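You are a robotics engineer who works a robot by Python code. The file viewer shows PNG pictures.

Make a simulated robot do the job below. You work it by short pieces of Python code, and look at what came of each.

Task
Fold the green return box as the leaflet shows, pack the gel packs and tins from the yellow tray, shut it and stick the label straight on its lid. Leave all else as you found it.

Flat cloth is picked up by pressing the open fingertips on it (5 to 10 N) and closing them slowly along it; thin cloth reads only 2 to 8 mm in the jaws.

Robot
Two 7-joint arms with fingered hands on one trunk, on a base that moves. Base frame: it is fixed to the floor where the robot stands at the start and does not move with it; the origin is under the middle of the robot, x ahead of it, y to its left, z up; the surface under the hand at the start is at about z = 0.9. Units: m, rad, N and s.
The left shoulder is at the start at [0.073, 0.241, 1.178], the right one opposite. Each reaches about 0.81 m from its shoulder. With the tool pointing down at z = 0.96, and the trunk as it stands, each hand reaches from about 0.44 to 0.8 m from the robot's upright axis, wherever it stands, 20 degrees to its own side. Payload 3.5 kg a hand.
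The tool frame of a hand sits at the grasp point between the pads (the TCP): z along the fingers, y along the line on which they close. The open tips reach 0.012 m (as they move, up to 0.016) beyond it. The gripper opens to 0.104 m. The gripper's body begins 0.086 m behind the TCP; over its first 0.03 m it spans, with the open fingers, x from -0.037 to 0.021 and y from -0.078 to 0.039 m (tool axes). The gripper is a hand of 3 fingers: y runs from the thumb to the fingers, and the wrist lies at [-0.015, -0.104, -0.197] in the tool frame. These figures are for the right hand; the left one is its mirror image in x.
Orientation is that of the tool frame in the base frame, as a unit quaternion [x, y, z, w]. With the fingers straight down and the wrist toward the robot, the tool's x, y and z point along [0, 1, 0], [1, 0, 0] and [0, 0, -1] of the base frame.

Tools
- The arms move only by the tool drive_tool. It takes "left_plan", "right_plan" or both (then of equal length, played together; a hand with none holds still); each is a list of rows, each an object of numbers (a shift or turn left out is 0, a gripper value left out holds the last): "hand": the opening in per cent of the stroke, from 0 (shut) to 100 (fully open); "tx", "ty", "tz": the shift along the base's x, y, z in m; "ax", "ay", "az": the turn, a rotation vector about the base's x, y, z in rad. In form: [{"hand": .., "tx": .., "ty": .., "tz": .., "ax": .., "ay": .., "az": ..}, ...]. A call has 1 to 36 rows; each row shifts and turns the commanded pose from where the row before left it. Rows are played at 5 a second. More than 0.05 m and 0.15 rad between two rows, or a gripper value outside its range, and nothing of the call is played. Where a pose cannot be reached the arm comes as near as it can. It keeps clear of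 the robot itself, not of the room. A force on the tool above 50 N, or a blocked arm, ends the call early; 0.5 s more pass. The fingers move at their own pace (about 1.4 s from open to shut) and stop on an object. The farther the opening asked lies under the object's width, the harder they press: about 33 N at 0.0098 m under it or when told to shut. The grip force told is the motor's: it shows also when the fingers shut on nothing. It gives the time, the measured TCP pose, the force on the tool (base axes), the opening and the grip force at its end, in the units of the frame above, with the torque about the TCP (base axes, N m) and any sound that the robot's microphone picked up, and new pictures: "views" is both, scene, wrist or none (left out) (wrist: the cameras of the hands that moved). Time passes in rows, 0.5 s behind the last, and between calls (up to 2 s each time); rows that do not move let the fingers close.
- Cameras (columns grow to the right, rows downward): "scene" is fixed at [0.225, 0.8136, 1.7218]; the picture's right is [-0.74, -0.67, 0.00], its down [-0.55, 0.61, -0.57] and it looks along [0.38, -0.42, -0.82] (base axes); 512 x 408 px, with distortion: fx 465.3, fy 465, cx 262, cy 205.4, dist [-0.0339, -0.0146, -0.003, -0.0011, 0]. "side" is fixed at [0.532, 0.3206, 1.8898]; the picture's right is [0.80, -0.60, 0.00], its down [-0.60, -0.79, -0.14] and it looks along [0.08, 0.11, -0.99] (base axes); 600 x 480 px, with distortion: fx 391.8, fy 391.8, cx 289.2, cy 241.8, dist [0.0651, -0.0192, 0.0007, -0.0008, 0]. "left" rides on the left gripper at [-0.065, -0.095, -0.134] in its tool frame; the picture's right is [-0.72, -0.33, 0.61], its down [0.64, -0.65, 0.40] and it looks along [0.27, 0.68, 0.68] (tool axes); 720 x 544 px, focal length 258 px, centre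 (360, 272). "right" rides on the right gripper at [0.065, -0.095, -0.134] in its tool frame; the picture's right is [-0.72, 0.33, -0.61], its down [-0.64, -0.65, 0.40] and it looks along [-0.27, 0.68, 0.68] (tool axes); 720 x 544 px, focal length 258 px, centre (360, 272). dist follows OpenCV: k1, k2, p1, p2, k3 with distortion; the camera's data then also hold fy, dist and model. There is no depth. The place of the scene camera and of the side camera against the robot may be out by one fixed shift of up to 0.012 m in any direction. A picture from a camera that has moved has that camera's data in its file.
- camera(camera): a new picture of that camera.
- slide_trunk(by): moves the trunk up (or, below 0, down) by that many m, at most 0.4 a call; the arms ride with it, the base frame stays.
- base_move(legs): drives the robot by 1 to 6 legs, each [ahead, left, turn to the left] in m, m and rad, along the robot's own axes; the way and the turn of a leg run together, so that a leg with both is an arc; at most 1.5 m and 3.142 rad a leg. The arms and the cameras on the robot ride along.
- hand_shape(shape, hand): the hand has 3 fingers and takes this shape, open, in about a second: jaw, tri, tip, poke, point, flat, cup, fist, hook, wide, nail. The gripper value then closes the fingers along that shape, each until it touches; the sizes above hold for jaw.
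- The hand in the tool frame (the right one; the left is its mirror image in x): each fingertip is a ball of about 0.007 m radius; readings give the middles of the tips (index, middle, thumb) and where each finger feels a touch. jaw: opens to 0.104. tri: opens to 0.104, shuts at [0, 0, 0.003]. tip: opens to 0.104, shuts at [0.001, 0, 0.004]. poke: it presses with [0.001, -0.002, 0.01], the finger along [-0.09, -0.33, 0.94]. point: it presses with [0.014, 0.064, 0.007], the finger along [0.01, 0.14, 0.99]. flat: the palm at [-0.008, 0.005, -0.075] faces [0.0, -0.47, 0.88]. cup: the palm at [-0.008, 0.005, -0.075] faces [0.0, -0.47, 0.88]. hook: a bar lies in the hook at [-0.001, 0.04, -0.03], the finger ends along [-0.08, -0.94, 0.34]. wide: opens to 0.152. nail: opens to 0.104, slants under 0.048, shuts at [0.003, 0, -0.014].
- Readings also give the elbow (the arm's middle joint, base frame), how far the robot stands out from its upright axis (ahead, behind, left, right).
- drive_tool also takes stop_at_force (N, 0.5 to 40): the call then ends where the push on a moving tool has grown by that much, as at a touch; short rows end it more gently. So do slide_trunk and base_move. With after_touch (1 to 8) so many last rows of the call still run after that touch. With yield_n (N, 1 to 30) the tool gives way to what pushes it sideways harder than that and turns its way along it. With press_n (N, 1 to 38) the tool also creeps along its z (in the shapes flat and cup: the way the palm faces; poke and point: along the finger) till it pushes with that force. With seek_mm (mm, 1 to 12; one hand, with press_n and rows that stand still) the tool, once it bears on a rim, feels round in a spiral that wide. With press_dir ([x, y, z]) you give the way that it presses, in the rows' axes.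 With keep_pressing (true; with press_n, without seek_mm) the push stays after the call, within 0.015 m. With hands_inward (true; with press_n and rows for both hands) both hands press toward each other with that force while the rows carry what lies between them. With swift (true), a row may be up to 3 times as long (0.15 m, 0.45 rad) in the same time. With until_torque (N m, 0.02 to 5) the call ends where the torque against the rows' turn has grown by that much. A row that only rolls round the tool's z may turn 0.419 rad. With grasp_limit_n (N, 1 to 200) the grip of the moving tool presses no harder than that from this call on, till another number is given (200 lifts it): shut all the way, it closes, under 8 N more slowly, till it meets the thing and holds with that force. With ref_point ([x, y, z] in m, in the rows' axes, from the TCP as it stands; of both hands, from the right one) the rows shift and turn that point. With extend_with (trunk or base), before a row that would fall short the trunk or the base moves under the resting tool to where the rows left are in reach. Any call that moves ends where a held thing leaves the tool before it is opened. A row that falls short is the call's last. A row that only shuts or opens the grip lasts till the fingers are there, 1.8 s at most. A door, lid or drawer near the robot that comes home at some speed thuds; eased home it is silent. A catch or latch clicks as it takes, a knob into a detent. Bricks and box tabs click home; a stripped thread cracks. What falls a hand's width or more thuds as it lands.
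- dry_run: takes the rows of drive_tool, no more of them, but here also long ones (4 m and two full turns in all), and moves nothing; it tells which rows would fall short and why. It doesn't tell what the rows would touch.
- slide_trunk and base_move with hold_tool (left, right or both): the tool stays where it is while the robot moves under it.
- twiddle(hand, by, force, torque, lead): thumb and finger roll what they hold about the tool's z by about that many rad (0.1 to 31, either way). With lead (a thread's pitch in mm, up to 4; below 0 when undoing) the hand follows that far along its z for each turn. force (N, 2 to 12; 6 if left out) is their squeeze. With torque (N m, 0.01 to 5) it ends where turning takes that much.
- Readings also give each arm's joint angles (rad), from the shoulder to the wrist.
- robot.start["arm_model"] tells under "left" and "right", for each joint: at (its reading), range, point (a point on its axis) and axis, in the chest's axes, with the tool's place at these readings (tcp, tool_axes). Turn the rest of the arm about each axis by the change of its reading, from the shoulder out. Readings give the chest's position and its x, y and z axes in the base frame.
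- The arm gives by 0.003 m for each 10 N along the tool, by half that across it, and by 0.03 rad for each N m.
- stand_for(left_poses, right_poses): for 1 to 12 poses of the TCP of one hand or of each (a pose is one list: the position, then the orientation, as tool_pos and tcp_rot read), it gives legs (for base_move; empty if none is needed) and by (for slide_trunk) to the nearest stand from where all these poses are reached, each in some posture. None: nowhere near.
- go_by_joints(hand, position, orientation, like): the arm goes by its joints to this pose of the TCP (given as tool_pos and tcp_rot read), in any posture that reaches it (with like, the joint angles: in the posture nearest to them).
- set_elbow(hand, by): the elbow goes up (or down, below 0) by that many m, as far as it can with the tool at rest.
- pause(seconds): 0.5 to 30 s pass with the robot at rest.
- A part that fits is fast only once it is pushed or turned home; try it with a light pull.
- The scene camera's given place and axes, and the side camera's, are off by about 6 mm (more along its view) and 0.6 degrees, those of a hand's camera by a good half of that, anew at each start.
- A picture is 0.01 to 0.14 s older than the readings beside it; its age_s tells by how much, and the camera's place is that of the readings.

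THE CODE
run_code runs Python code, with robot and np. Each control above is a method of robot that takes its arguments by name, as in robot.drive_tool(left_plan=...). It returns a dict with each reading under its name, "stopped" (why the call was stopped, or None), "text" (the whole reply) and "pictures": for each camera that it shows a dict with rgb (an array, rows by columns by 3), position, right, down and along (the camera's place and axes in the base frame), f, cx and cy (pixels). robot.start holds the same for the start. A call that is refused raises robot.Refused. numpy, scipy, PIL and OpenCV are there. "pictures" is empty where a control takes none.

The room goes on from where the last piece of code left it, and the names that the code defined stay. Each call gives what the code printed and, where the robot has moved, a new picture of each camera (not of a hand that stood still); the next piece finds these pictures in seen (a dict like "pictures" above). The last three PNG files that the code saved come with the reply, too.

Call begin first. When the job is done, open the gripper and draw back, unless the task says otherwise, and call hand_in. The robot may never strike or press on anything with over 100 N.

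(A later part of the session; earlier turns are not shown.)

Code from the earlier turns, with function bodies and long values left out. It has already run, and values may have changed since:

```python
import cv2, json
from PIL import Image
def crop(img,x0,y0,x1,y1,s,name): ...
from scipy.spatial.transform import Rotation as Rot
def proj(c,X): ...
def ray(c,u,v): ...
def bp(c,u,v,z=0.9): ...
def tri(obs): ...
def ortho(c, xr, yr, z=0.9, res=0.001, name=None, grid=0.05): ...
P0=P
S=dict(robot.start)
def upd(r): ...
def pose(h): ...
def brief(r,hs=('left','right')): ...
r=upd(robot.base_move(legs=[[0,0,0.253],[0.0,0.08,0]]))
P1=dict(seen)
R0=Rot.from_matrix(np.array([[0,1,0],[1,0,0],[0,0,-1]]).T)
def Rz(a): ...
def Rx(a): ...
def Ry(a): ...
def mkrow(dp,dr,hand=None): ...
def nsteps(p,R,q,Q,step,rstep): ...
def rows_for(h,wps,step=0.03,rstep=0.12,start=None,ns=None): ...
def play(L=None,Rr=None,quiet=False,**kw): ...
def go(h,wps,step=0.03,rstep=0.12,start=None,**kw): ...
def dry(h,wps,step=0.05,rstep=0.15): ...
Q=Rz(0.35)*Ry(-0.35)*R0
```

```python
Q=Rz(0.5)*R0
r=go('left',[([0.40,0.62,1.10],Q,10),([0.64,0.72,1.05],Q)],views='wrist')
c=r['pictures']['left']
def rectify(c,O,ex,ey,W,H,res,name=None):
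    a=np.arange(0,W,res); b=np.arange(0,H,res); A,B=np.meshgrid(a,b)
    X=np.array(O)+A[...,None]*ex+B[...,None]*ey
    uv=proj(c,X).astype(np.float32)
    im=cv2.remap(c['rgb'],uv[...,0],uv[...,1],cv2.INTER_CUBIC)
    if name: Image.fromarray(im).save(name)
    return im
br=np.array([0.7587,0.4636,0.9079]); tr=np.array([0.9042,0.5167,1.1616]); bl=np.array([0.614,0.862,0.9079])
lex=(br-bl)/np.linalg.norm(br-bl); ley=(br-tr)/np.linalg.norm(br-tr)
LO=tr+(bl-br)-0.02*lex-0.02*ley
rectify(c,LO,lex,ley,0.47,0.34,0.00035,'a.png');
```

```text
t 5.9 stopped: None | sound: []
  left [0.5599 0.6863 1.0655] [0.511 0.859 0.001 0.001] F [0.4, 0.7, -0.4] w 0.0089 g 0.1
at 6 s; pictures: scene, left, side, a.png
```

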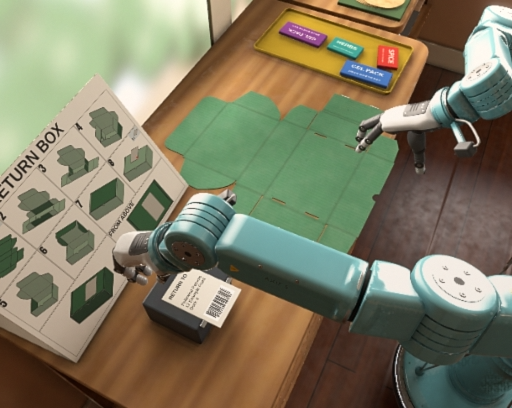

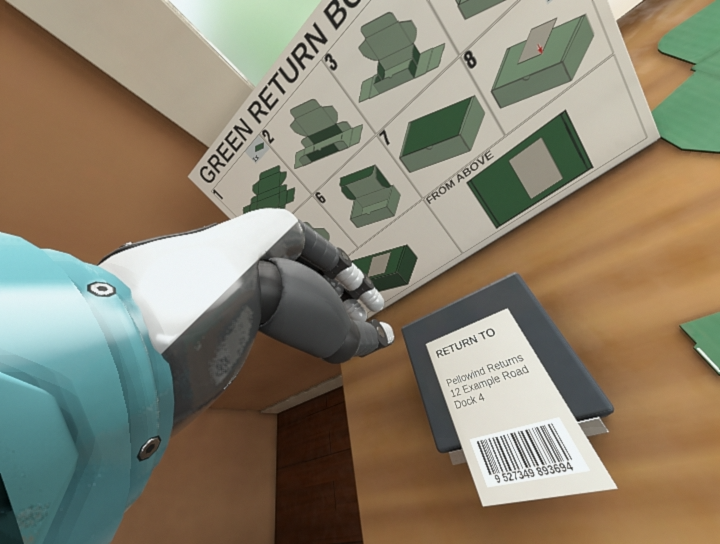

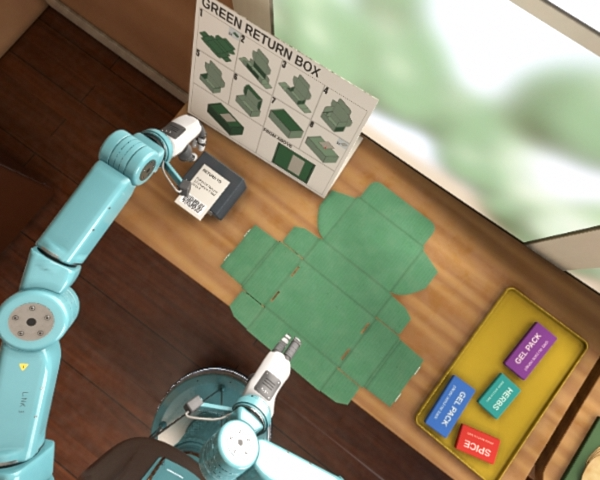

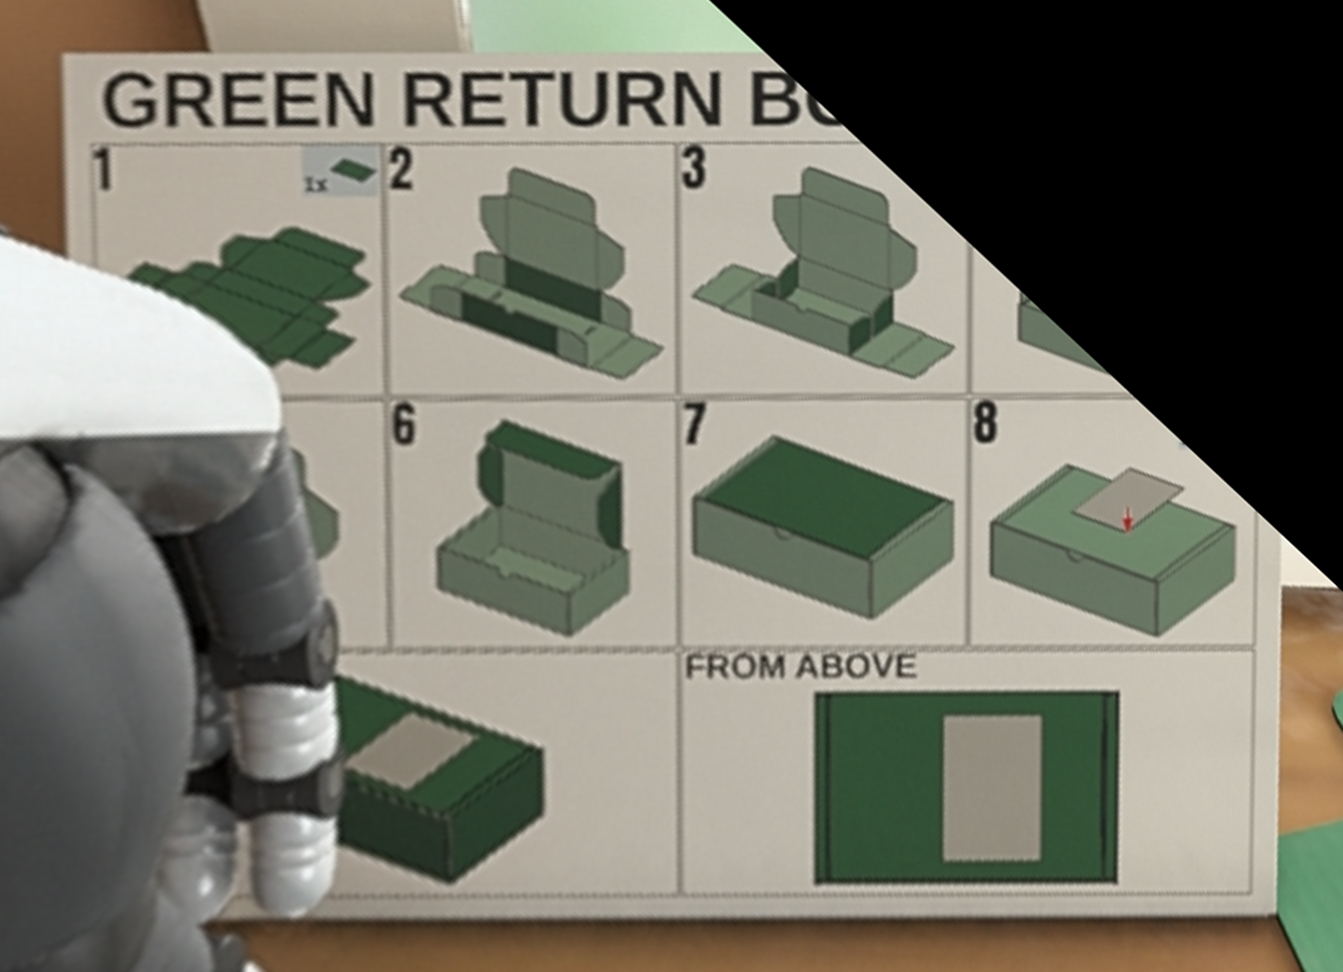

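```python
print(r['text'][:700])
P2=dict(seen)
Q=Rz(0.55)*Ry(-0.15)*R0
r=go('left',[([0.52,0.66,1.12],Q)],views='wrist')
print(r['text'][:400])
c=r['pictures']['left']
rectify(c,LO,lex,ley,0.47,0.34,0.00035,'a.png');
```

```text
time: 5.9
left_tool_pos: [0.5599, 0.6863, 1.0655]
left_tcp_rot: [0.511, 0.859, 0.001, 0.001]
left_force: [0.4, 0.7, -0.4]
left_wrist_torque: [-0.03, 0.01, 0.02]
left_width: 0.0089
left_grasp_force: 0.1
left_shape: jaw
left_fingertips: [[-0.0061, 0.0126, 0.0041], [0.0109, 0.0132, 0.0038], [-0.0003, -0.013, 0.0031]]
left_joint angles: [-1.148, 2.569, 1.112, 0.527, 1.836, -0.977, 0.188]
left_elbow: [0.2046, 0.5304, 1.2376]
left hand out of reach, approached as far as the arm can: row 13 (row 13: joint 1, 2 at its end (1 is at the shoulder); short by 0.03 m and 0.0 rad)
right_tool_pos: [0.4266, 0.2327, 1.0646]
right_tcp_rot: [0.613, 0.79, 0.0, -0.001]
right_force: [0.2, -0.5, -0.2]
right_wrist_t
t 7.0 stopped: None | sound: []
  left [0.5213 0.6607 1.1194] [0.484 0.871 0.066 0.039] F [-0.4, 0.6, -1.0] w 0.0089 g 0.0
time: 7.0
left_tool_pos: [0.5213, 0.6607, 1.1194]
left_tcp_rot: [0.484, 0.871, 0.066, 0.039]
left_force: [-0.4, 0.6, -1.0]
left_wrist_torque: [0.0, -0.03, 0.0]
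left_width: 0.0089
left_grasp_force: 0.0
left_shape: jaw
left_fingertips: [[-0.0061, 0.0126, 0.0041], [0.0109, 0.0132, 0.0038], [-0.0003, -0.013, 0.0031]]
left_joint angles: [-0.824, 2.283, 0.977, 1.241, 1.461, -0.935, 0.74]
left_elbow: [0.
at 7 s; pictures: scene, left, side, a.png
```

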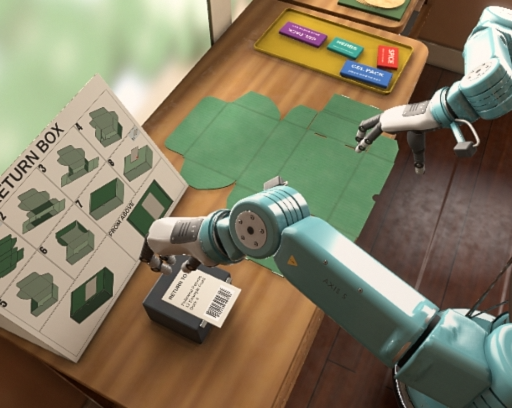

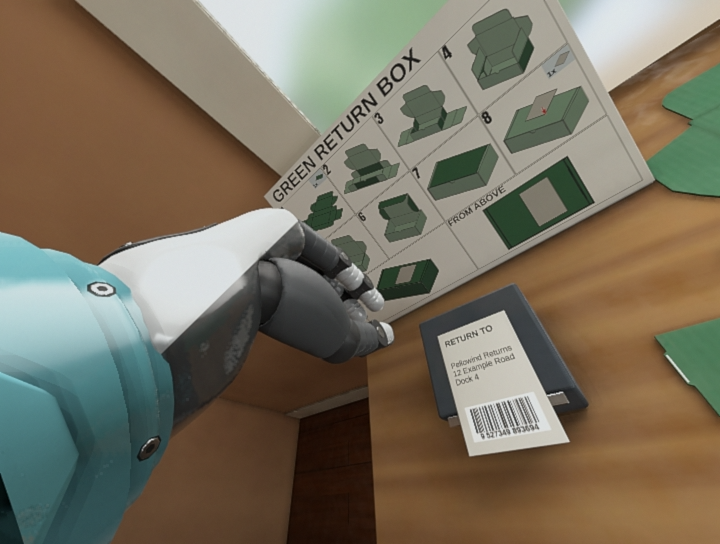

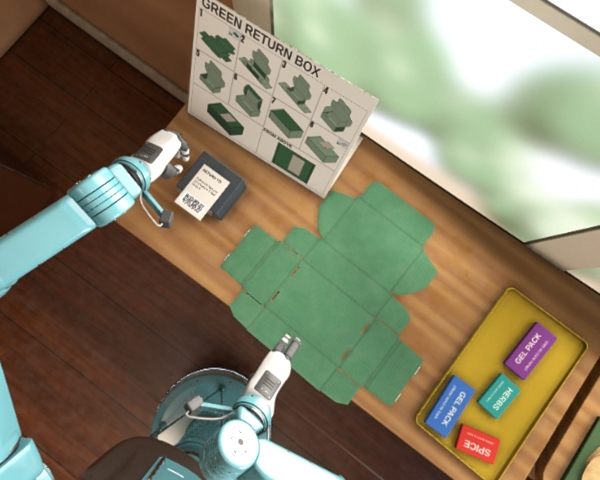

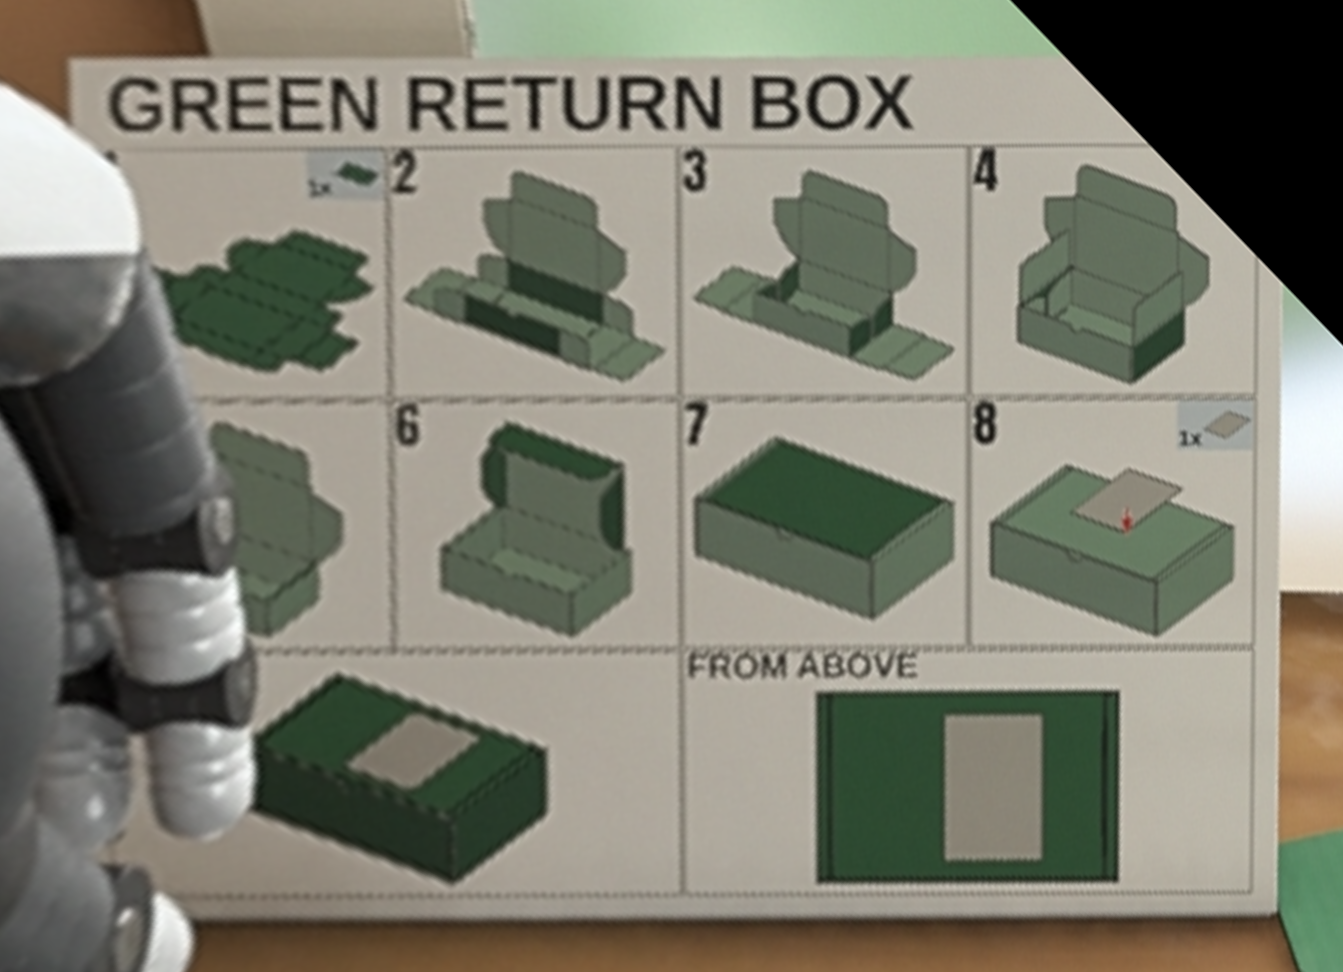

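```python
AM=robot.start['arm_model']
def fk_chest(h,q,full=False):
    m=AM[h]; Rm=np.eye(3); t=np.zeros(3); pts=[]; axs=[]
    for i in range(7):
        p=Rm@np.array(m['point'][i])+t; a=Rm@np.array(m['axis'][i]); a/=np.linalg.norm(a)
        pts.append(p); axs.append(a)
        Ri=Rot.from_rotvec(a*(q[i]-m['at'][i])).as_matrix()
        Rm=Ri@Rm; t=Ri@(t-p)+p
    P=Rm@np.array(m['tcp'])+t; A=Rm@np.array(m['tool_axes']).T
    return (P,A,np.array(pts),np.array(axs)) if full else (P,A)
def chest(): return np.array(S['chest position']), np.array(S['chest axes']).T
def fk(h,q,ch=None):
    cp,cA=ch or chest(); P,A,pts,axs=fk_chest(h,q,True)
    return cp+cA@P, cA@A, cp+pts@cA.T, axs@cA.T
for h in ('left','right'):
    P_,A_,pts,axs=fk(h,S[h+'_joint angles']); print(P_,pose(h)[0],(Rot.from_matrix(A_)*pose(h)[1].inv()).as_rotvec()); print((pts-P_)@A_, axs[6]@A_)
def ik(h,p,R,q0,ch=None,it=150,qpref=None):
    q=np.array(q0,float); lo,hi=np.array(AM[h]['range']).T; lo=lo+0.03; hi=hi-0.03
    Rm=R.as_matrix()
    for k in range(it):
        P_,A_,pts,axs=fk(h,q,ch)
        e=np.r_[p-P_,0.3*Rot.from_matrix(Rm@A_.T).as_rotvec()]
        if np.linalg.norm(e)<2e-4: break
        J=np.r_[np.cross(axs,P_-pts).T,0.3*axs.T]
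        free=np.ones(7)
        for rep in range(3):
            Jf=J*free
            dq=Jf.T@np.linalg.solve(Jf@Jf.T+4e-4*np.eye(6),e)
            bad=((q<=lo+1e-6)&(dq<0))|((q>=hi-1e-6)&(dq>0))
            if not bad.any(): break
            free[bad]=0
        dq*=min(1,0.3/max(1e-9,np.abs(dq).max()))
        q=np.clip(q+dq,lo,hi)
    return q,np.linalg.norm(e)
def iks(h,p,R,n=30,ch=None,seed=0):
    rs=np.random.RandomState(seed); lo,hi=np.array(AM[h]['range']).T; out=[]
    for k in range(n):
        q,e=ik(h,np.array(p),R,lo+(hi-lo)*rs.uniform(0.1,0.9,7),ch,it=60)
        if e<1e-3:
            out.append((np.minimum(q-lo,hi-q).min(),q,fk(h,q,ch)[2][3]))
    out.sort(key=lambda a:-a[0]); return out
TH=0.253; BO=np.array([0.580,0.240,0.9])
def W(u,v,w=0): return BO+Rz(TH).apply([u,v,w])
def Bc(p): return Rz(-TH).apply(np.array(p)-BO)
for o in iks('left',W(-0.08,0.2,0.1),Rz(TH-0.5)*R0): print(round(o[0],2),o[1],o[2])
print()
for o in iks('right',W(-0.08,-0.2,0.1),Rz(TH+0.5)*R0): print(round(o[0],2),o[1],o[2])
```

```text
[0.5204 0.6599 1.1202] [0.5213 0.6607 1.1194] [ 0.0016  0.0002 -0.0016]
[[-0.0671 -0.6272 -0.1546]
 [-0.0032 -0.6074 -0.1517]
 [ 0.0475 -0.536  -0.1744]
 [ 0.1438 -0.3517 -0.221 ]
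 [ 0.1177 -0.2619 -0.2194]
 [ 0.015  -0.1044 -0.1972]
 [ 0.015  -0.0713 -0.1533]] [ 0.0001 -0.6017 -0.7986]
[0.4266 0.2323 1.0648] [0.4274 0.2329 1.064 ] [-0.0013  0.0006  0.002 ]
[[-0.2115 -0.3975 -0.1112]
 [-0.2785 -0.3976 -0.1113]
 [-0.2882 -0.3077 -0.111 ]
 [-0.2835 -0.0948 -0.1187]
 [-0.1952 -0.0785 -0.145 ]
 [-0.0151 -0.1044 -0.1972]
 [-0.0151 -0.0714 -0.1533]] [-0.0001  0.6019  0.7986]
0.52 [ 1.1177  0.7723 -0.681   1.9009  1.0554 -1.4825  0.3075] [0.1373 0.5702 1.0652]
0.5 [ 1.097   0.7531 -0.6475  1.9007  1.0397 -1.5051  0.2943] [0.1389 0.5666 1.0597]
0.5 [ 2.1614  0.9228 -2.0699  1.9004  1.4435 -0.778   0.5595] [0.1186 0.5941 1.2503]
0.37 [ 1.8043  0.981  -1.608   1.9007 -1.8129  1.0033 -2.6362] [0.1185 0.6038 1.1914]
0.31 [ 0.9628  0.5678 -0.3951  1.9008  0.888  -1.6933  0.1641] [0.1544 0.5285 1.0169]
0.3 [ 1.4702  0.9463 -1.1796  1.9008 -1.9165  1.2017 -2.7028] [0.1231 0.5992 1.1381]
0.21 [-0.7236  2.3567  0.7044  1.901   1.5741 -0.5454  0.5844] [0.124  0.5694 1.3052]
0.18 [-0.9746  2.2205  1.0641  1.901   1.4446 -0.774   0.5613] [0.1187 0.5938 1.2513]
0.13 [ 1.0558  0.7102 -0.5786  1.9008 -2.1371  1.5527 -2.8767] [0.1423 0.5583 1.0481]
0.11 [-0.631   2.4514  0.5495  1.901   1.6664 -0.4202  0.5713] [0.1291 0.5505 1.3313]
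0.11 [-0.6246  2.4597  0.5378  1.9009  1.6759 -0.41    0.5682] [0.1295 0.5488 1.3333]
0.05 [-0.5828  2.5205  0.4567  1.9012 -1.3917  0.3355 -2.6018] [0.1332 0.5358 1.3471]
0.04 [-0.5799  2.5252  0.4509  1.9015 -1.3861  0.3299 -2.6039] [0.1335 0.5348 1.3481]
0.04 [-0.5776  2.5296  0.4466  1.9011  1.7624 -0.3257  0.5341] [0.1338 0.5338 1.349 ]
0.03 [ 0.8708  0.179  -0.0404  1.9011  0.5195 -1.9726 -0.1723] [0.1894 0.4339 0.9724]
0.03 [ 0.8703  0.1818 -0.0424  1.9014 -2.6189  1.9709  2.972 ] [0.189  0.4346 0.9724]
0.03 [ 2.4784  0.7275 -2.5356  1.9004  1.6298 -0.4681  0.578 ] [0.127  0.5582 1.3216]

0.61 [ 1.338   0.8601 -1.0013  1.9019  1.1456 -1.3147  0.4324] [ 0.3634 -0.292   1.1107]
0.54 [ 2.1261  0.891  -2.0242  1.9016  1.4104 -0.801   0.6075] [ 0.3575 -0.2991  1.2478]
0.47 [ 1.0995  0.7031 -0.6492  1.902   1.0036 -1.5323  0.3137] [ 0.3597 -0.2609  1.0548]
0.41 [ 1.8279  0.9401 -1.6381  1.9013 -1.8276  0.9975 -2.588 ] [ 0.3618 -0.3066  1.1962]
0.32 [ 1.4114  0.8875 -1.1009  1.9017 -1.965   1.2604 -2.6856] [ 0.3636 -0.297   1.125 ]
0.31 [ 0.9779  0.5363 -0.4242  1.9022  0.8635 -1.7     0.1902] [ 0.3537 -0.2234  1.0165]
0.17 [-0.743   2.3916  0.732   1.9021  1.5408 -0.5526  0.6464] [ 0.3488 -0.2737  1.3066]
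0.16 [ 1.0765  0.6785 -0.6107  1.9014 -2.1583  1.559  -2.846 ] [ 0.359  -0.2556  1.0482]
0.15 [-0.9999  2.2553  1.0966  1.9021  1.4153 -0.7894  0.611 ] [ 0.3571 -0.2983  1.2507]
0.07 [-0.6416  2.4942  0.5647  1.9024  1.6326 -0.4145  0.6428] [ 0.3427 -0.2526  1.3349]
0.06 [-0.6314  2.5074  0.5464  1.9024  1.6461 -0.3979  0.6398] [ 0.3419 -0.2498  1.3381]
0.03 [ 2.4753  0.6765 -2.5339  1.9018  1.6064 -0.4522  0.6451] [ 0.3444 -0.2588  1.3276]
0.03 [-0.6118  2.5349  0.5094  1.9017 -1.4638  0.3634 -2.5124] [ 0.3403 -0.2437  1.3444]
0.03 [-0.6117  2.535   0.5093  1.9018 -1.4637  0.3633 -2.5124] [ 0.3403 -0.2437  1.3444]
0.03 [-0.6114  2.5354  0.5092  1.902   1.6776 -0.3633  0.6299] [ 0.3402 -0.2436  1.3445]
0.03 [ 0.8743  0.1354 -0.057   1.9013 -2.6645  1.9771  2.972 ] [ 0.3339 -0.1202  0.9716]
at 7 s; pictures: none, as the robot has not moved
```

```python
def brief(r,hs=('left','right')):
    ex=[l for l in r['text'].split('\n') if not any(l.startswith(k) for k in ('time','left_','right_','trunk travel','robot x','stands out','chest'))]
    print('t',r.get('time'),'stop:',r.get('stopped'),ex if ex else '')
    for h in hs:
        p,R=pose(h)
        print(' ',h,'B',Bc(p),'F',Rz(-TH).apply(r[h+'_force']).round(1),'w',r[h+'_width'],'g',r[h+'_grasp_force'],'q',np.round(r[h+'_joint angles'],2))
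QN=[1.5,0.9,-1.2,1.9,1.2,-1.2,0.45]
def gj(h,p,R,like=QN):
    r=upd(robot.go_by_joints(hand=h,position=[float(x) for x in p],orientation=[float(x) for x in R.as_quat()],like=[float(x) for x in like])); brief(r,[h]); return r
go('left',[(W(-0.15,0.33,0.27),Rz(TH)*R0)])
go('right',[(W(-0.15,-0.25,0.25),Rz(TH+0.4)*R0)])
gj('left',W(-0.13,0.28,0.25),Rz(TH-0.4)*R0)
gj('right',W(-0.13,-0.28,0.25),Rz(TH+0.4)*R0)
```

```text
t 9.2 stop: None ["left joints allow a turn about the tool's z of: [2.269, -1.745]"]
  left B [-0.1509  0.3309  0.2692] F [-0.1 -0.7  0.2] w 0.0089 g 0.1 q [-0.4   1.93  1.04  1.98  1.62 -1.36  0.74]
t 11.7 stop: None ["right joints allow a turn about the tool's z of: [2.967, -0.349]"]
  right B [-0.1501 -0.2478  0.2491] F [-0.1 -0.5 -0.2] w 0.1034 g 0.0 q [ 1.78  1.06 -1.03  2.03 -1.63  1.55 -2.57]
t 15.8 stop: None 
  left B [-0.1298  0.2813  0.2503] F [-0.1 -0.4  0.1] w 0.0089 g 0.1 q [ 1.69  1.11 -0.94  1.91  1.51 -1.54  0.39]
t 20.8 stop: None 
  right B [-0.129  -0.2808  0.2497] F [-0.1 -0.1  0.6] w 0.1037 g 0.1 q [ 1.72  1.08 -0.98  1.92  1.5  -1.54  0.43]
at 21 s; pictures: scene, right, left, side
```

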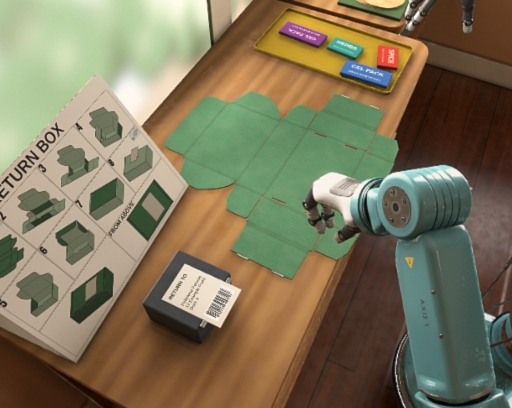

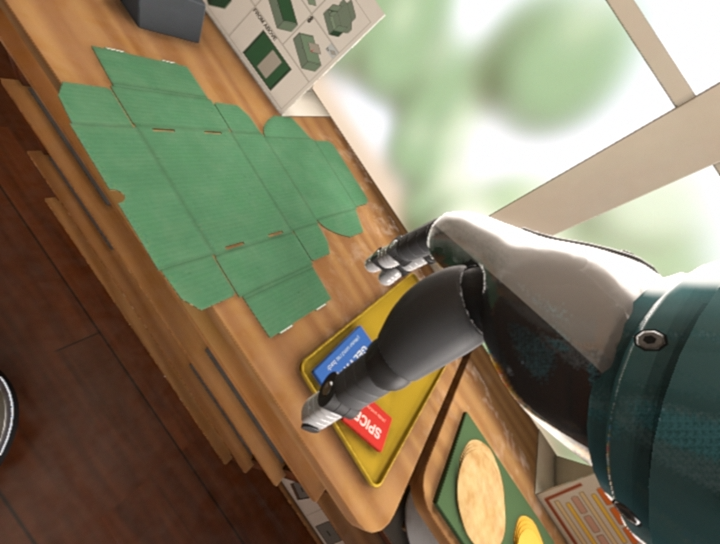

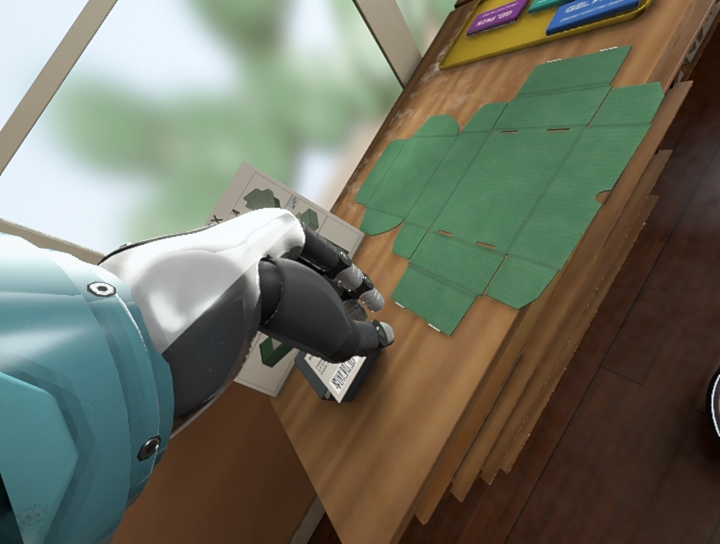

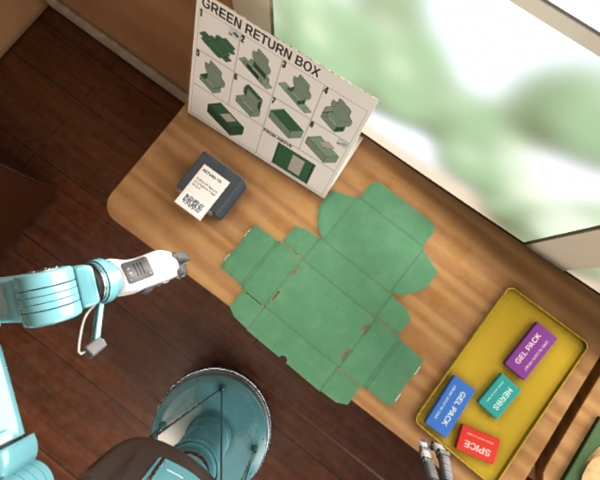

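```python
CAL=[]
def snap(h):
    r=robot.camera(camera=h); c=r['pictures'][h]; c['name']=h
    if h in('left','right'): c['tp'],c['tR']=pose(h)
    return c
def still(n=2,hs=('left',)): 
    z=[mkrow([0,0,0],[0,0,0])]*n
    return play(L=z if 'left' in hs else None,Rr=z if 'right' in hs else None,quiet=True)
for h in('left','right','side','scene'): CAL.append(snap(h))
def both(wl,wr,step=0.03,rstep=0.12,**kw):
    ns=[]; (pl,Rl),(pr,Rr_)=pose('left'),pose('right')
    for a,b in zip(wl,wr):
        ql=pl if a[0] is None else np.array(a[0]); Ql=Rl if a[1] is None else a[1]
        qr=pr if b[0] is None else np.array(b[0]); Qr=Rr_ if b[1] is None else b[1]
        ns.append(max(nsteps(pl,Rl,ql,Ql,step,rstep),nsteps(pr,Rr_,qr,Qr,step,rstep)))
        pl,Rl,pr,Rr_=ql,Ql,qr,Qr
    return play(L=rows_for('left',wl,ns=ns),Rr=rows_for('right',wr,ns=ns),**kw)
for (u,v,w,yaw,tilt) in [(-0.06,0.27,0.06,0.5,0.0),(0.04,0.22,0.07,0.2,0.25),(-0.10,0.20,0.05,0.0,0.0)]:
    both([(W(u,v,w),Rz(TH-yaw)*Ry(tilt)*R0,5)],[(W(u,-v,w),Rz(TH+yaw)*Ry(tilt)*R0,5)])
    still(2,('left','right'))
    for h in('left','right'): CAL.append(snap(h))
def orthoB(c,ur,vr,w=0.002,res=0.0005,name=None,grid=0.05):
    us=np.arange(ur[1],ur[0],-res); vs=np.arange(vr[1],vr[0],-res)
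    V,U=np.meshgrid(vs,us); X=W(0,0,w)+U[...,None]*Rz(TH).apply([1,0,0])+V[...,None]*Rz(TH).apply([0,1,0])
    uv=proj(c,X).astype(np.float32)
    im=np.ascontiguousarray(cv2.remap(c['rgb'],uv[...,0],uv[...,1],cv2.INTER_CUBIC))
    if grid:
        for gx in np.arange(np.ceil(ur[0]/grid)*grid,ur[1],grid):
            r=int(round((ur[1]-gx)/res)); cv2.putText(im,'%.2f'%gx,(0,r+4),0,0.4,(255,255,0),1)
            for gy in np.arange(np.ceil(vr[0]/grid)*grid,vr[1],grid):
                cc=int(round((vr[1]-gy)/res)); cv2.drawMarker(im,(cc,r),(255,255,0),cv2.MARKER_CROSS,5,1)
        for gy in np.arange(np.ceil(vr[0]/grid)*grid,vr[1],grid):
            cc=int(round((vr[1]-gy)/res)); cv2.putText(im,'%.2f'%gy,(cc-15,12),0,0.4,(255,255,0),1)
    if name: Image.fromarray(im).save(name)
    return im
orthoB(CAL[4],(-0.18,0.40),(-0.3,0.3),name='a.png');orthoB(CAL[5],(-0.18,0.40),(-0.3,0.3),name='b.png');
```

```text
t 22.8 stop: None ["left joints allow a turn about the tool's z of: [1.745, -3.142]", "right joints allow a turn about the tool's z of: [3.142, -1.92]"]
  left B [-0.0588  0.2689  0.0618] F [-0.1  0.1  0.5] w 0.0057 g 0.0 q [ 1.34  1.03 -1.14  1.74  1.29 -1.06  0.18]
  right B [-0.0625 -0.267   0.0617] F [ 0.7  0.1 -1. ] w 0.0062 g 0.0 q [ 1.34  1.   -1.13  1.77  1.25 -1.09  0.23]
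t 24.9 stop: None ["left joints allow a turn about the tool's z of: [0.524, -1.222]", "right joints allow a turn about the tool's z of: [1.222, -0.524]"]
  left B [0.0394 0.2211 0.0685] F [-0.6  0.2 -0.7] w 0.0057 g 0.0 q [ 1.57  0.47 -1.21  0.98  1.2  -1.35  0.27]
  right B [ 0.0422 -0.2214  0.0686] F [-0.3 -1.6 -0.4] w 0.005 g 0.0 q [ 1.58  0.44 -1.24  0.96  1.2  -1.34  0.29]
t 26.9 stop: None ["left joints allow a turn about the tool's z of: [3.665, -2.094]", "right joints allow a turn about the tool's z of: [2.094, -3.665]"]
  left B [-0.1012  0.1986  0.0493] F [ 0.8 -0.5 -0.2] w 0.0057 g 0.0 q [ 1.38  0.9  -1.28  2.08  0.81 -1.41  1.15]
  right B [-0.102  -0.201   0.0489] F [ 0.5 -0.1 -0.1] w 0.005 g 0.0 q [ 1.39  0.86 -1.28  2.07  0.8  -1.44  1.17]
at 27 s; pictures: scene, right, left, side, a.png, b.png
```

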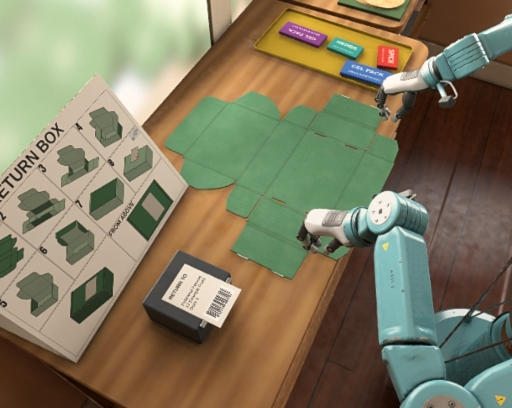

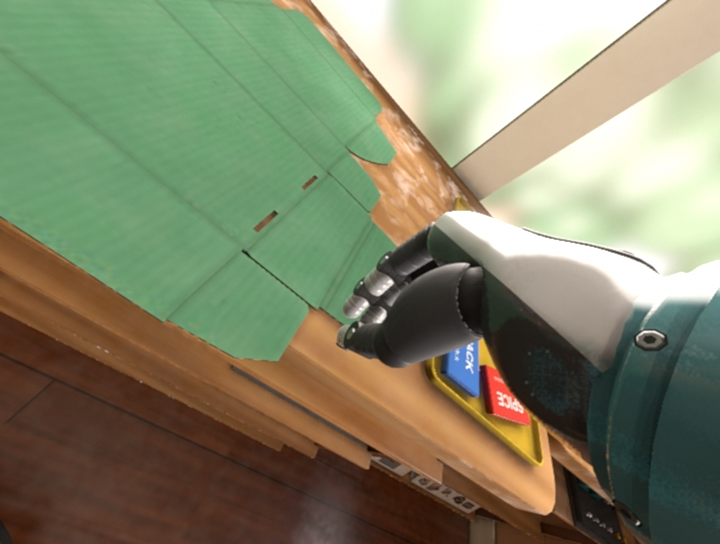

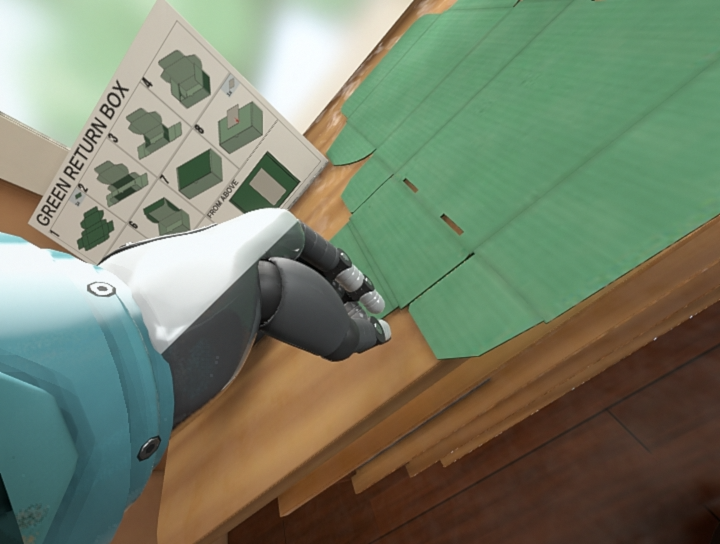

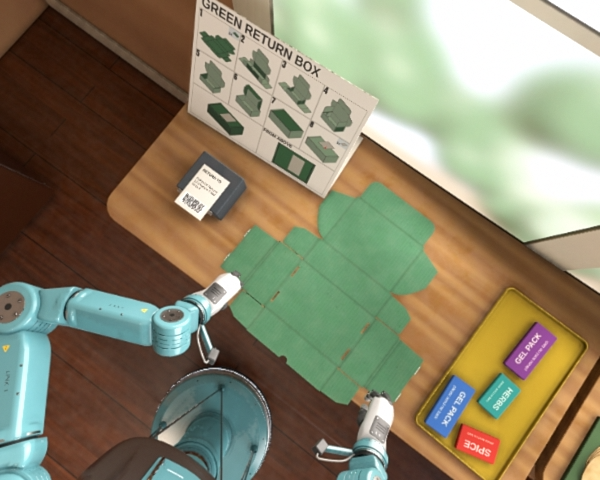

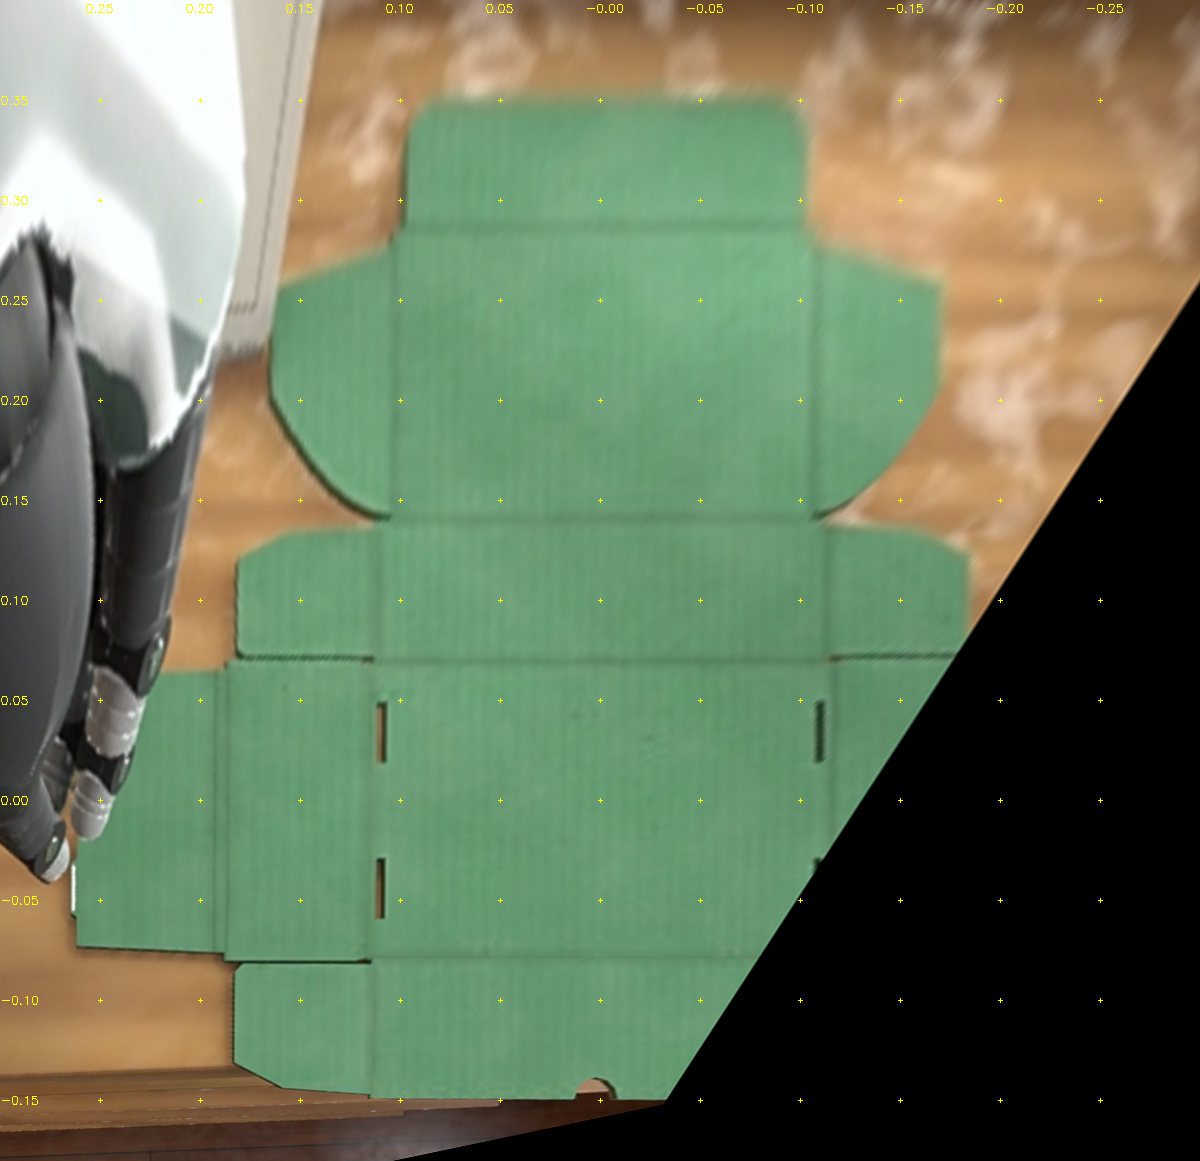

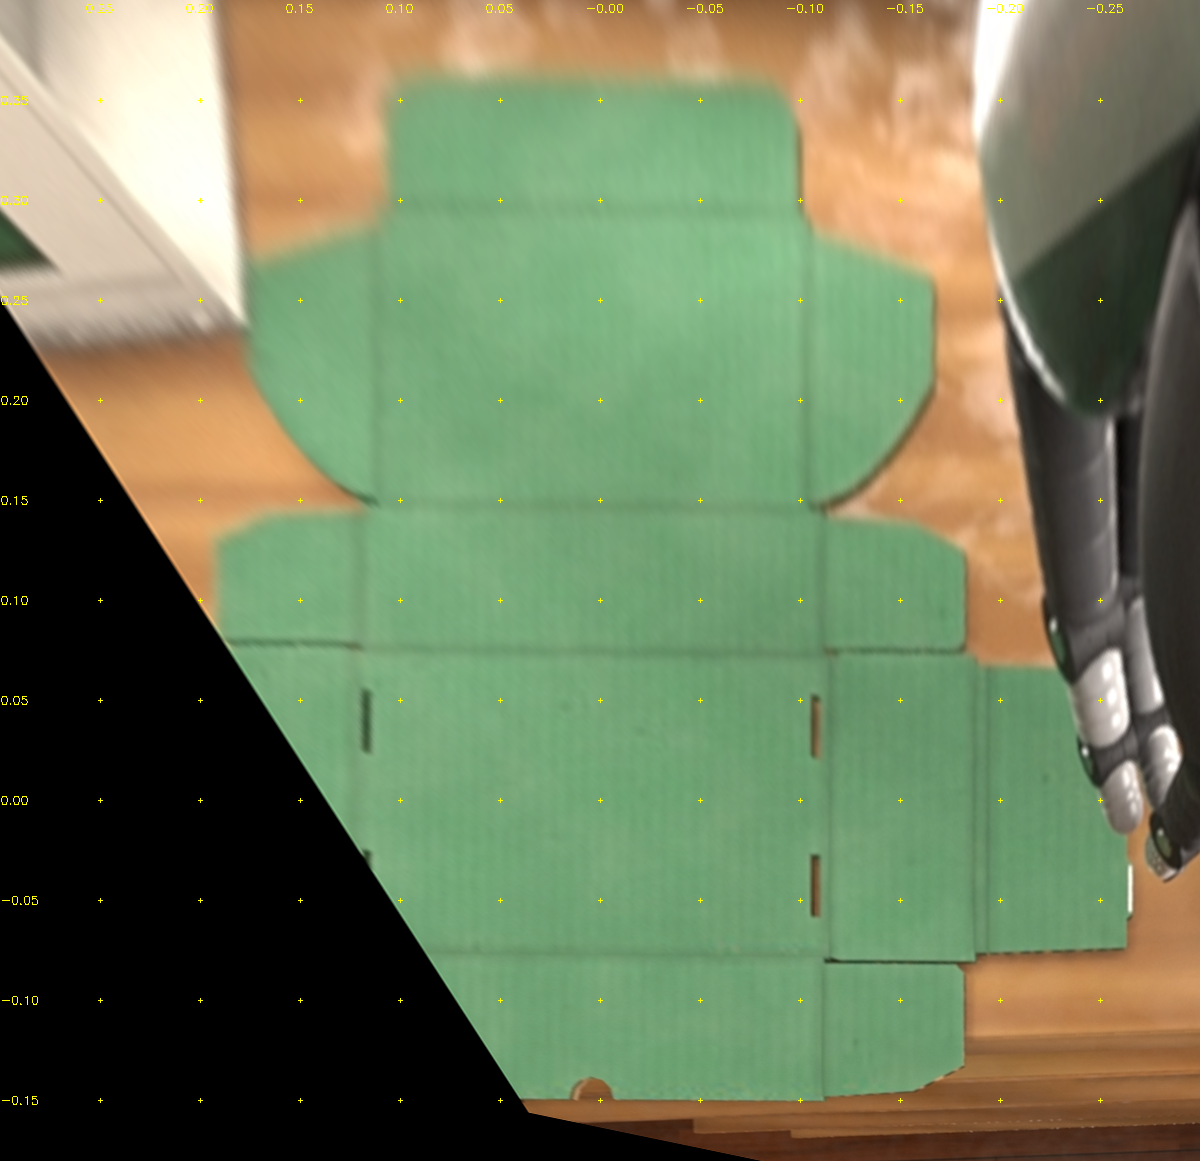

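```python
from scipy.optimize import least_squares
KP=[(0.035,0.109),(-0.044,0.109),(-0.074,0.262),(0.064,0.262),(-0.135,0.178),(0.125,0.18),(0.142,0.115),(0.35,0.095),(0.257,0.165),(-0.08,0.187),(0.069,0.187),(0.285,0.104)]
KP=KP+[(u,-v) for u,v in KP]+[(-0.143,0.002)]
def gness(im):
    im=im.astype(np.float32); return (im[...,1]-im[...,0])/(im[...,1]+im[...,0]+5)
ref=CAL[2]; OBS=[]
for k,(u,v) in enumerate(KP):
    hw=0.022; res=0.0005; sw=0.018
    T=gness(orthoB(ref,(u-hw,u+hw),(v-hw,v+hw),grid=0))
    for i,c in enumerate(CAL):
        im=orthoB(c,(u-hw-sw,u+hw+sw),(v-hw-sw,v+hw+sw),grid=0)
        if (im.sum(-1)==0).mean()>0.15: continue
        I=cv2.GaussianBlur(gness(im),(0,0),2 if c['name'] in('left','right') else 0.3)
        M=cv2.matchTemplate(I,T,cv2.TM_CCOEFF_NORMED); _,mx,_,(x,y)=cv2.minMaxLoc(M)
        if mx<(0.6 if k%12<2 and k<24 else 0.9) or min(x,y)==0 or x>=M.shape[1]-1 or y>=M.shape[0]-1: continue
        dx=0.5*(M[y,x-1]-M[y,x+1])/(M[y,x-1]-2*mx+M[y,x+1]); dy=0.5*(M[y-1,x]-M[y+1,x])/(M[y-1,x]-2*mx+M[y+1,x])
        X=W(u+sw-(y+dy)*res,v+sw-(x+dx)*res,0.002)
        OBS.append((k,i,proj(c,X)))
print(len(OBS),np.bincount([o[1] for o in OBS]))
names=['left','right','side','scene']
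def corr(c,x):
    A=np.array([c['right'],c['down'],c['along']]).T
    A2=A@Rot.from_rotvec(x[3:6]).as_matrix()
    d=dict(c); d['position']=c['position']+A@x[:3]; d['right'],d['down'],d['along']=A2.T; return d
def resid(x):
    cs=[corr(c,x[6*names.index(c['name']):][:6]) for c in CAL]
    X=x[24:].reshape(-1,3); r=[]
    for k,i,uv in OBS: r+=list((proj(cs[i],X[k])-uv)/0.5)
    for j in range(4):
        s=[0.002,0.002,0.006,0.006][j]; a=[0.005,0.005,0.009,0.009][j]
        r+=list(x[6*j:6*j+3]/s)+list(x[6*j+3:6*j+6]/a)
    return np.array(r)
x0=np.r_[np.zeros(24),np.array([W(u,v,0.002) for u,v in KP]).ravel()]
sol=least_squares(resid,x0,loss='soft_l1',x_scale=0.003)
print(sol.x[:24].reshape(4,6)); rr=resid(sol.x)[:-24]*0.5; print('rms',np.sqrt((rr**2).mean()),np.median(abs(rr)))
for k,X in enumerate(sol.x[24:].reshape(-1,3)): print(KP[k],Bc(X),sum(o[0]==k for o in OBS))
```

```text
172 [25 25 25 23 16 16 10 10 12 10]
[[-0.0036 -0.0008 -0.0033 -0.0043  0.0011  0.0054]
 [-0.0024 -0.0035 -0.0005 -0.0047  0.0032 -0.005 ]
 [ 0.0008  0.0004  0.013  -0.0033  0.0073 -0.0018]
 [ 0.0038  0.0005  0.0078  0.0029  0.0037 -0.0073]]
rms 1.1691392888169982 0.1653355440594737
(0.035, 0.109) [0.0367 0.101  0.0041] 7
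(-0.044, 0.109) [-0.0392  0.1008  0.004 ] 6
(-0.074, 0.262) [-0.0705  0.2521  0.0031] 7
(0.064, 0.262) [0.0659 0.2516 0.0042] 4
(-0.135, 0.178) [-0.1285  0.1692  0.0036] 6
(0.125, 0.18) [0.1257 0.1711 0.0048] 8
(0.142, 0.115) [0.1439 0.1102 0.0036] 8
(0.35, 0.095) [0.3467 0.0874 0.0058] 8
(0.257, 0.165) [0.2537 0.156  0.006 ] 8
(-0.08, 0.187) [-0.0764  0.1786  0.0035] 7
(0.069, 0.187) [0.0711 0.1786 0.0043] 7
(0.285, 0.104) [0.2839 0.0965 0.0044] 8
(0.035, -0.109) [ 0.0381 -0.1139  0.0034] 7
(-0.044, -0.109) [-0.0402 -0.1138  0.0031] 7
(-0.074, -0.262) [-0.0699 -0.266   0.0022] 6
(0.064, -0.262) [ 0.0667 -0.2648  0.0039] 4
(-0.135, -0.178) [-0.1288 -0.1813  0.0034] 6
(0.125, -0.18) [ 0.1275 -0.1842  0.0038] 8
(0.142, -0.115) [ 0.1443 -0.1213  0.0036] 8
(0.35, -0.095) [ 0.3481 -0.1     0.0053] 9
(0.257, -0.165) [ 0.2571 -0.1693  0.0048] 8
(-0.08, -0.187) [-0.0761 -0.1917  0.0023] 7
(0.069, -0.187) [ 0.0721 -0.1915  0.0038] 7
(0.285, -0.104) [ 0.2848 -0.1091  0.0043] 8
(-0.143, 0.002) [-0.1363 -0.0042  0.0036] 3
at 27 s; pictures: none, as the robot has not moved
```

```python
XC={n:sol.x[6*j:6*j+6].copy() for j,n in enumerate(names)}
def cam(h):
    c=snap(h); d=corr(c,XC[h]); d['raw']=c; return d
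def shape(h,s):
    r=upd(robot.hand_shape(shape=s,hand=h)); return r
def grip(h,v,n=1,**kw):
    rows=[mkrow([0,0,0],[0,0,0],v)]*n
    return play(L=rows,quiet=True,**kw) if h=='left' else play(Rr=rows,quiet=True,**kw)
both([(W(-0.02,0.24,0.07),Rz(TH-1.2)*Ry(-0.45)*R0)],[(W(-0.02,-0.02,0.10),Rz(TH)*R0)])
def view(c,center,half=0.1,size=400,up=(0,0,1)):
    # virtual pinhole view from the camera's place toward a point
    d=np.array(center)-c['position']; L=np.linalg.norm(d); d/=L
    ex=np.cross(d,up); ex/=np.linalg.norm(ex); ey=np.cross(d,ex)
    v=dict(position=c['position'],right=ex,down=ey,along=d,f=size/2*L/half,cx=size/2,cy=size/2)
    a=(np.arange(size)-size/2)/v['f']; A,B=np.meshgrid(a,a)
    X=c['position']+d+A[...,None]*ex+B[...,None]*ey
    uv=proj(c,X).astype(np.float32)
    v['rgb']=np.ascontiguousarray(cv2.remap(c['rgb'],uv[...,0],uv[...,1],cv2.INTER_CUBIC)); return v
ims=[]; SH={}
for s,g in [('jaw',100),('jaw',0),('nail',40),('nail',0),('tip',0),('poke',100),('point',100),('flat',100),('hook',100),('wide',100),('cup',100),('fist',100)]:
    if S['right_shape']!=s: shape('right',s)
    if g<100: grip('right',g)
    still(2,('right',))
    print(s,g,S['right_width'],S['right_fingertips']); SH[(s,g)]=S['right_fingertips']
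    c=cam('left'); p,R=pose('right'); v=view(c,p+R.apply([0,0,-0.05]),0.125,380)
    for t in S['right_fingertips']:
        cv2.circle(v['rgb'],tuple(int(a) for a in proj(v,p+R.apply(t))),2,(255,0,0),-1)
    cv2.drawMarker(v['rgb'],tuple(int(a) for a in proj(v,p)),(0,0,255),cv2.MARKER_CROSS,8,1)
    cv2.putText(v['rgb'],f'{s} {g}',(5,20),0,0.7,(255,0,0),2); ims.append(v['rgb'])
Image.fromarray(np.vstack([np.hstack(ims[i:i+4]) for i in (0,4,8)])).save('a.png')
```

```text
t 30.1 stop: None ["left joints allow a turn about the tool's z of: [0.698, -0.698]", "right joints allow a turn about the tool's z of: [1.222, -1.745]"]
  left B [-0.0191  0.2409  0.071 ] F [0.3 0.1 0.4] w 0.0057 g 0.0 q [ 1.24  0.86 -0.99  1.17  2.19 -1.1  -1.21]
  right B [-0.0192 -0.0201  0.0989] F [ 0.2  0.6 -0.5] w 0.005 g 0.0 q [ 1.57  0.19 -1.3   1.43  0.79 -1.53  1.14]
jaw 100 0.005 [[0.0063, 0.0108, 0.0043], [-0.0111, 0.0092, 0.004], [-0.0002, -0.0101, 0.0034]]
jaw 0 0.0 [[0.0067, 0.0052, 0.0032], [-0.0073, 0.0027, 0.0031], [-0.0006, 0.0012, 0.0012]]
nail 40 0.0423 [[0.001, 0.0285, -0.0136], [-0.009, -0.0037, -0.0463], [0.0015, -0.0279, -0.0148]]
nail 0 0.0 [[0.0038, 0.0029, -0.014], [-0.009, -0.0035, -0.0559], [0.0024, -0.0073, -0.0147]]
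tip 0 0.0384 [[0.0005, 0.0363, 0.0042], [-0.0086, -0.0031, -0.0467], [0.001, -0.0159, 0.0035]]
poke 100 0.0001 [[0.0017, 0.0011, 0.0027], [-0.0095, -0.0042, -0.0464], [0.0061, -0.0031, -0.0421]]
point 100 0.0001 [[0.0144, 0.0624, 0.0006], [-0.0105, -0.0078, -0.0566], [0.0174, 0.0314, -0.0271]]
flat 100 0.0001 [[0.0122, 0.0959, -0.0248], [-0.0114, 0.107, -0.0206], [0.0412, 0.0572, -0.0479]]
hook 100 0.0401 [[0.008, 0.033, -0.0153], [-0.0101, 0.0368, -0.0109], [0.0487, 0.0486, -0.0423]]
wide 100 0.1521 [[0.0061, 0.082, -0.0139], [-0.0105, 0.0831, -0.0129], [-0.0006, -0.0842, -0.0148]]
cup 100 0.0587 [[0.0188, 0.0985, -0.0292], [-0.01, 0.1095, -0.0238], [0.0548, 0.0407, -0.0342]]
fist 100 0.0 [[0.0059, -0.0047, -0.0573], [-0.0102, -0.0069, -0.057], [0.0204, 0.0171, -0.0188]]
at 59 s; pictures: scene, right, left, side, a.png
```

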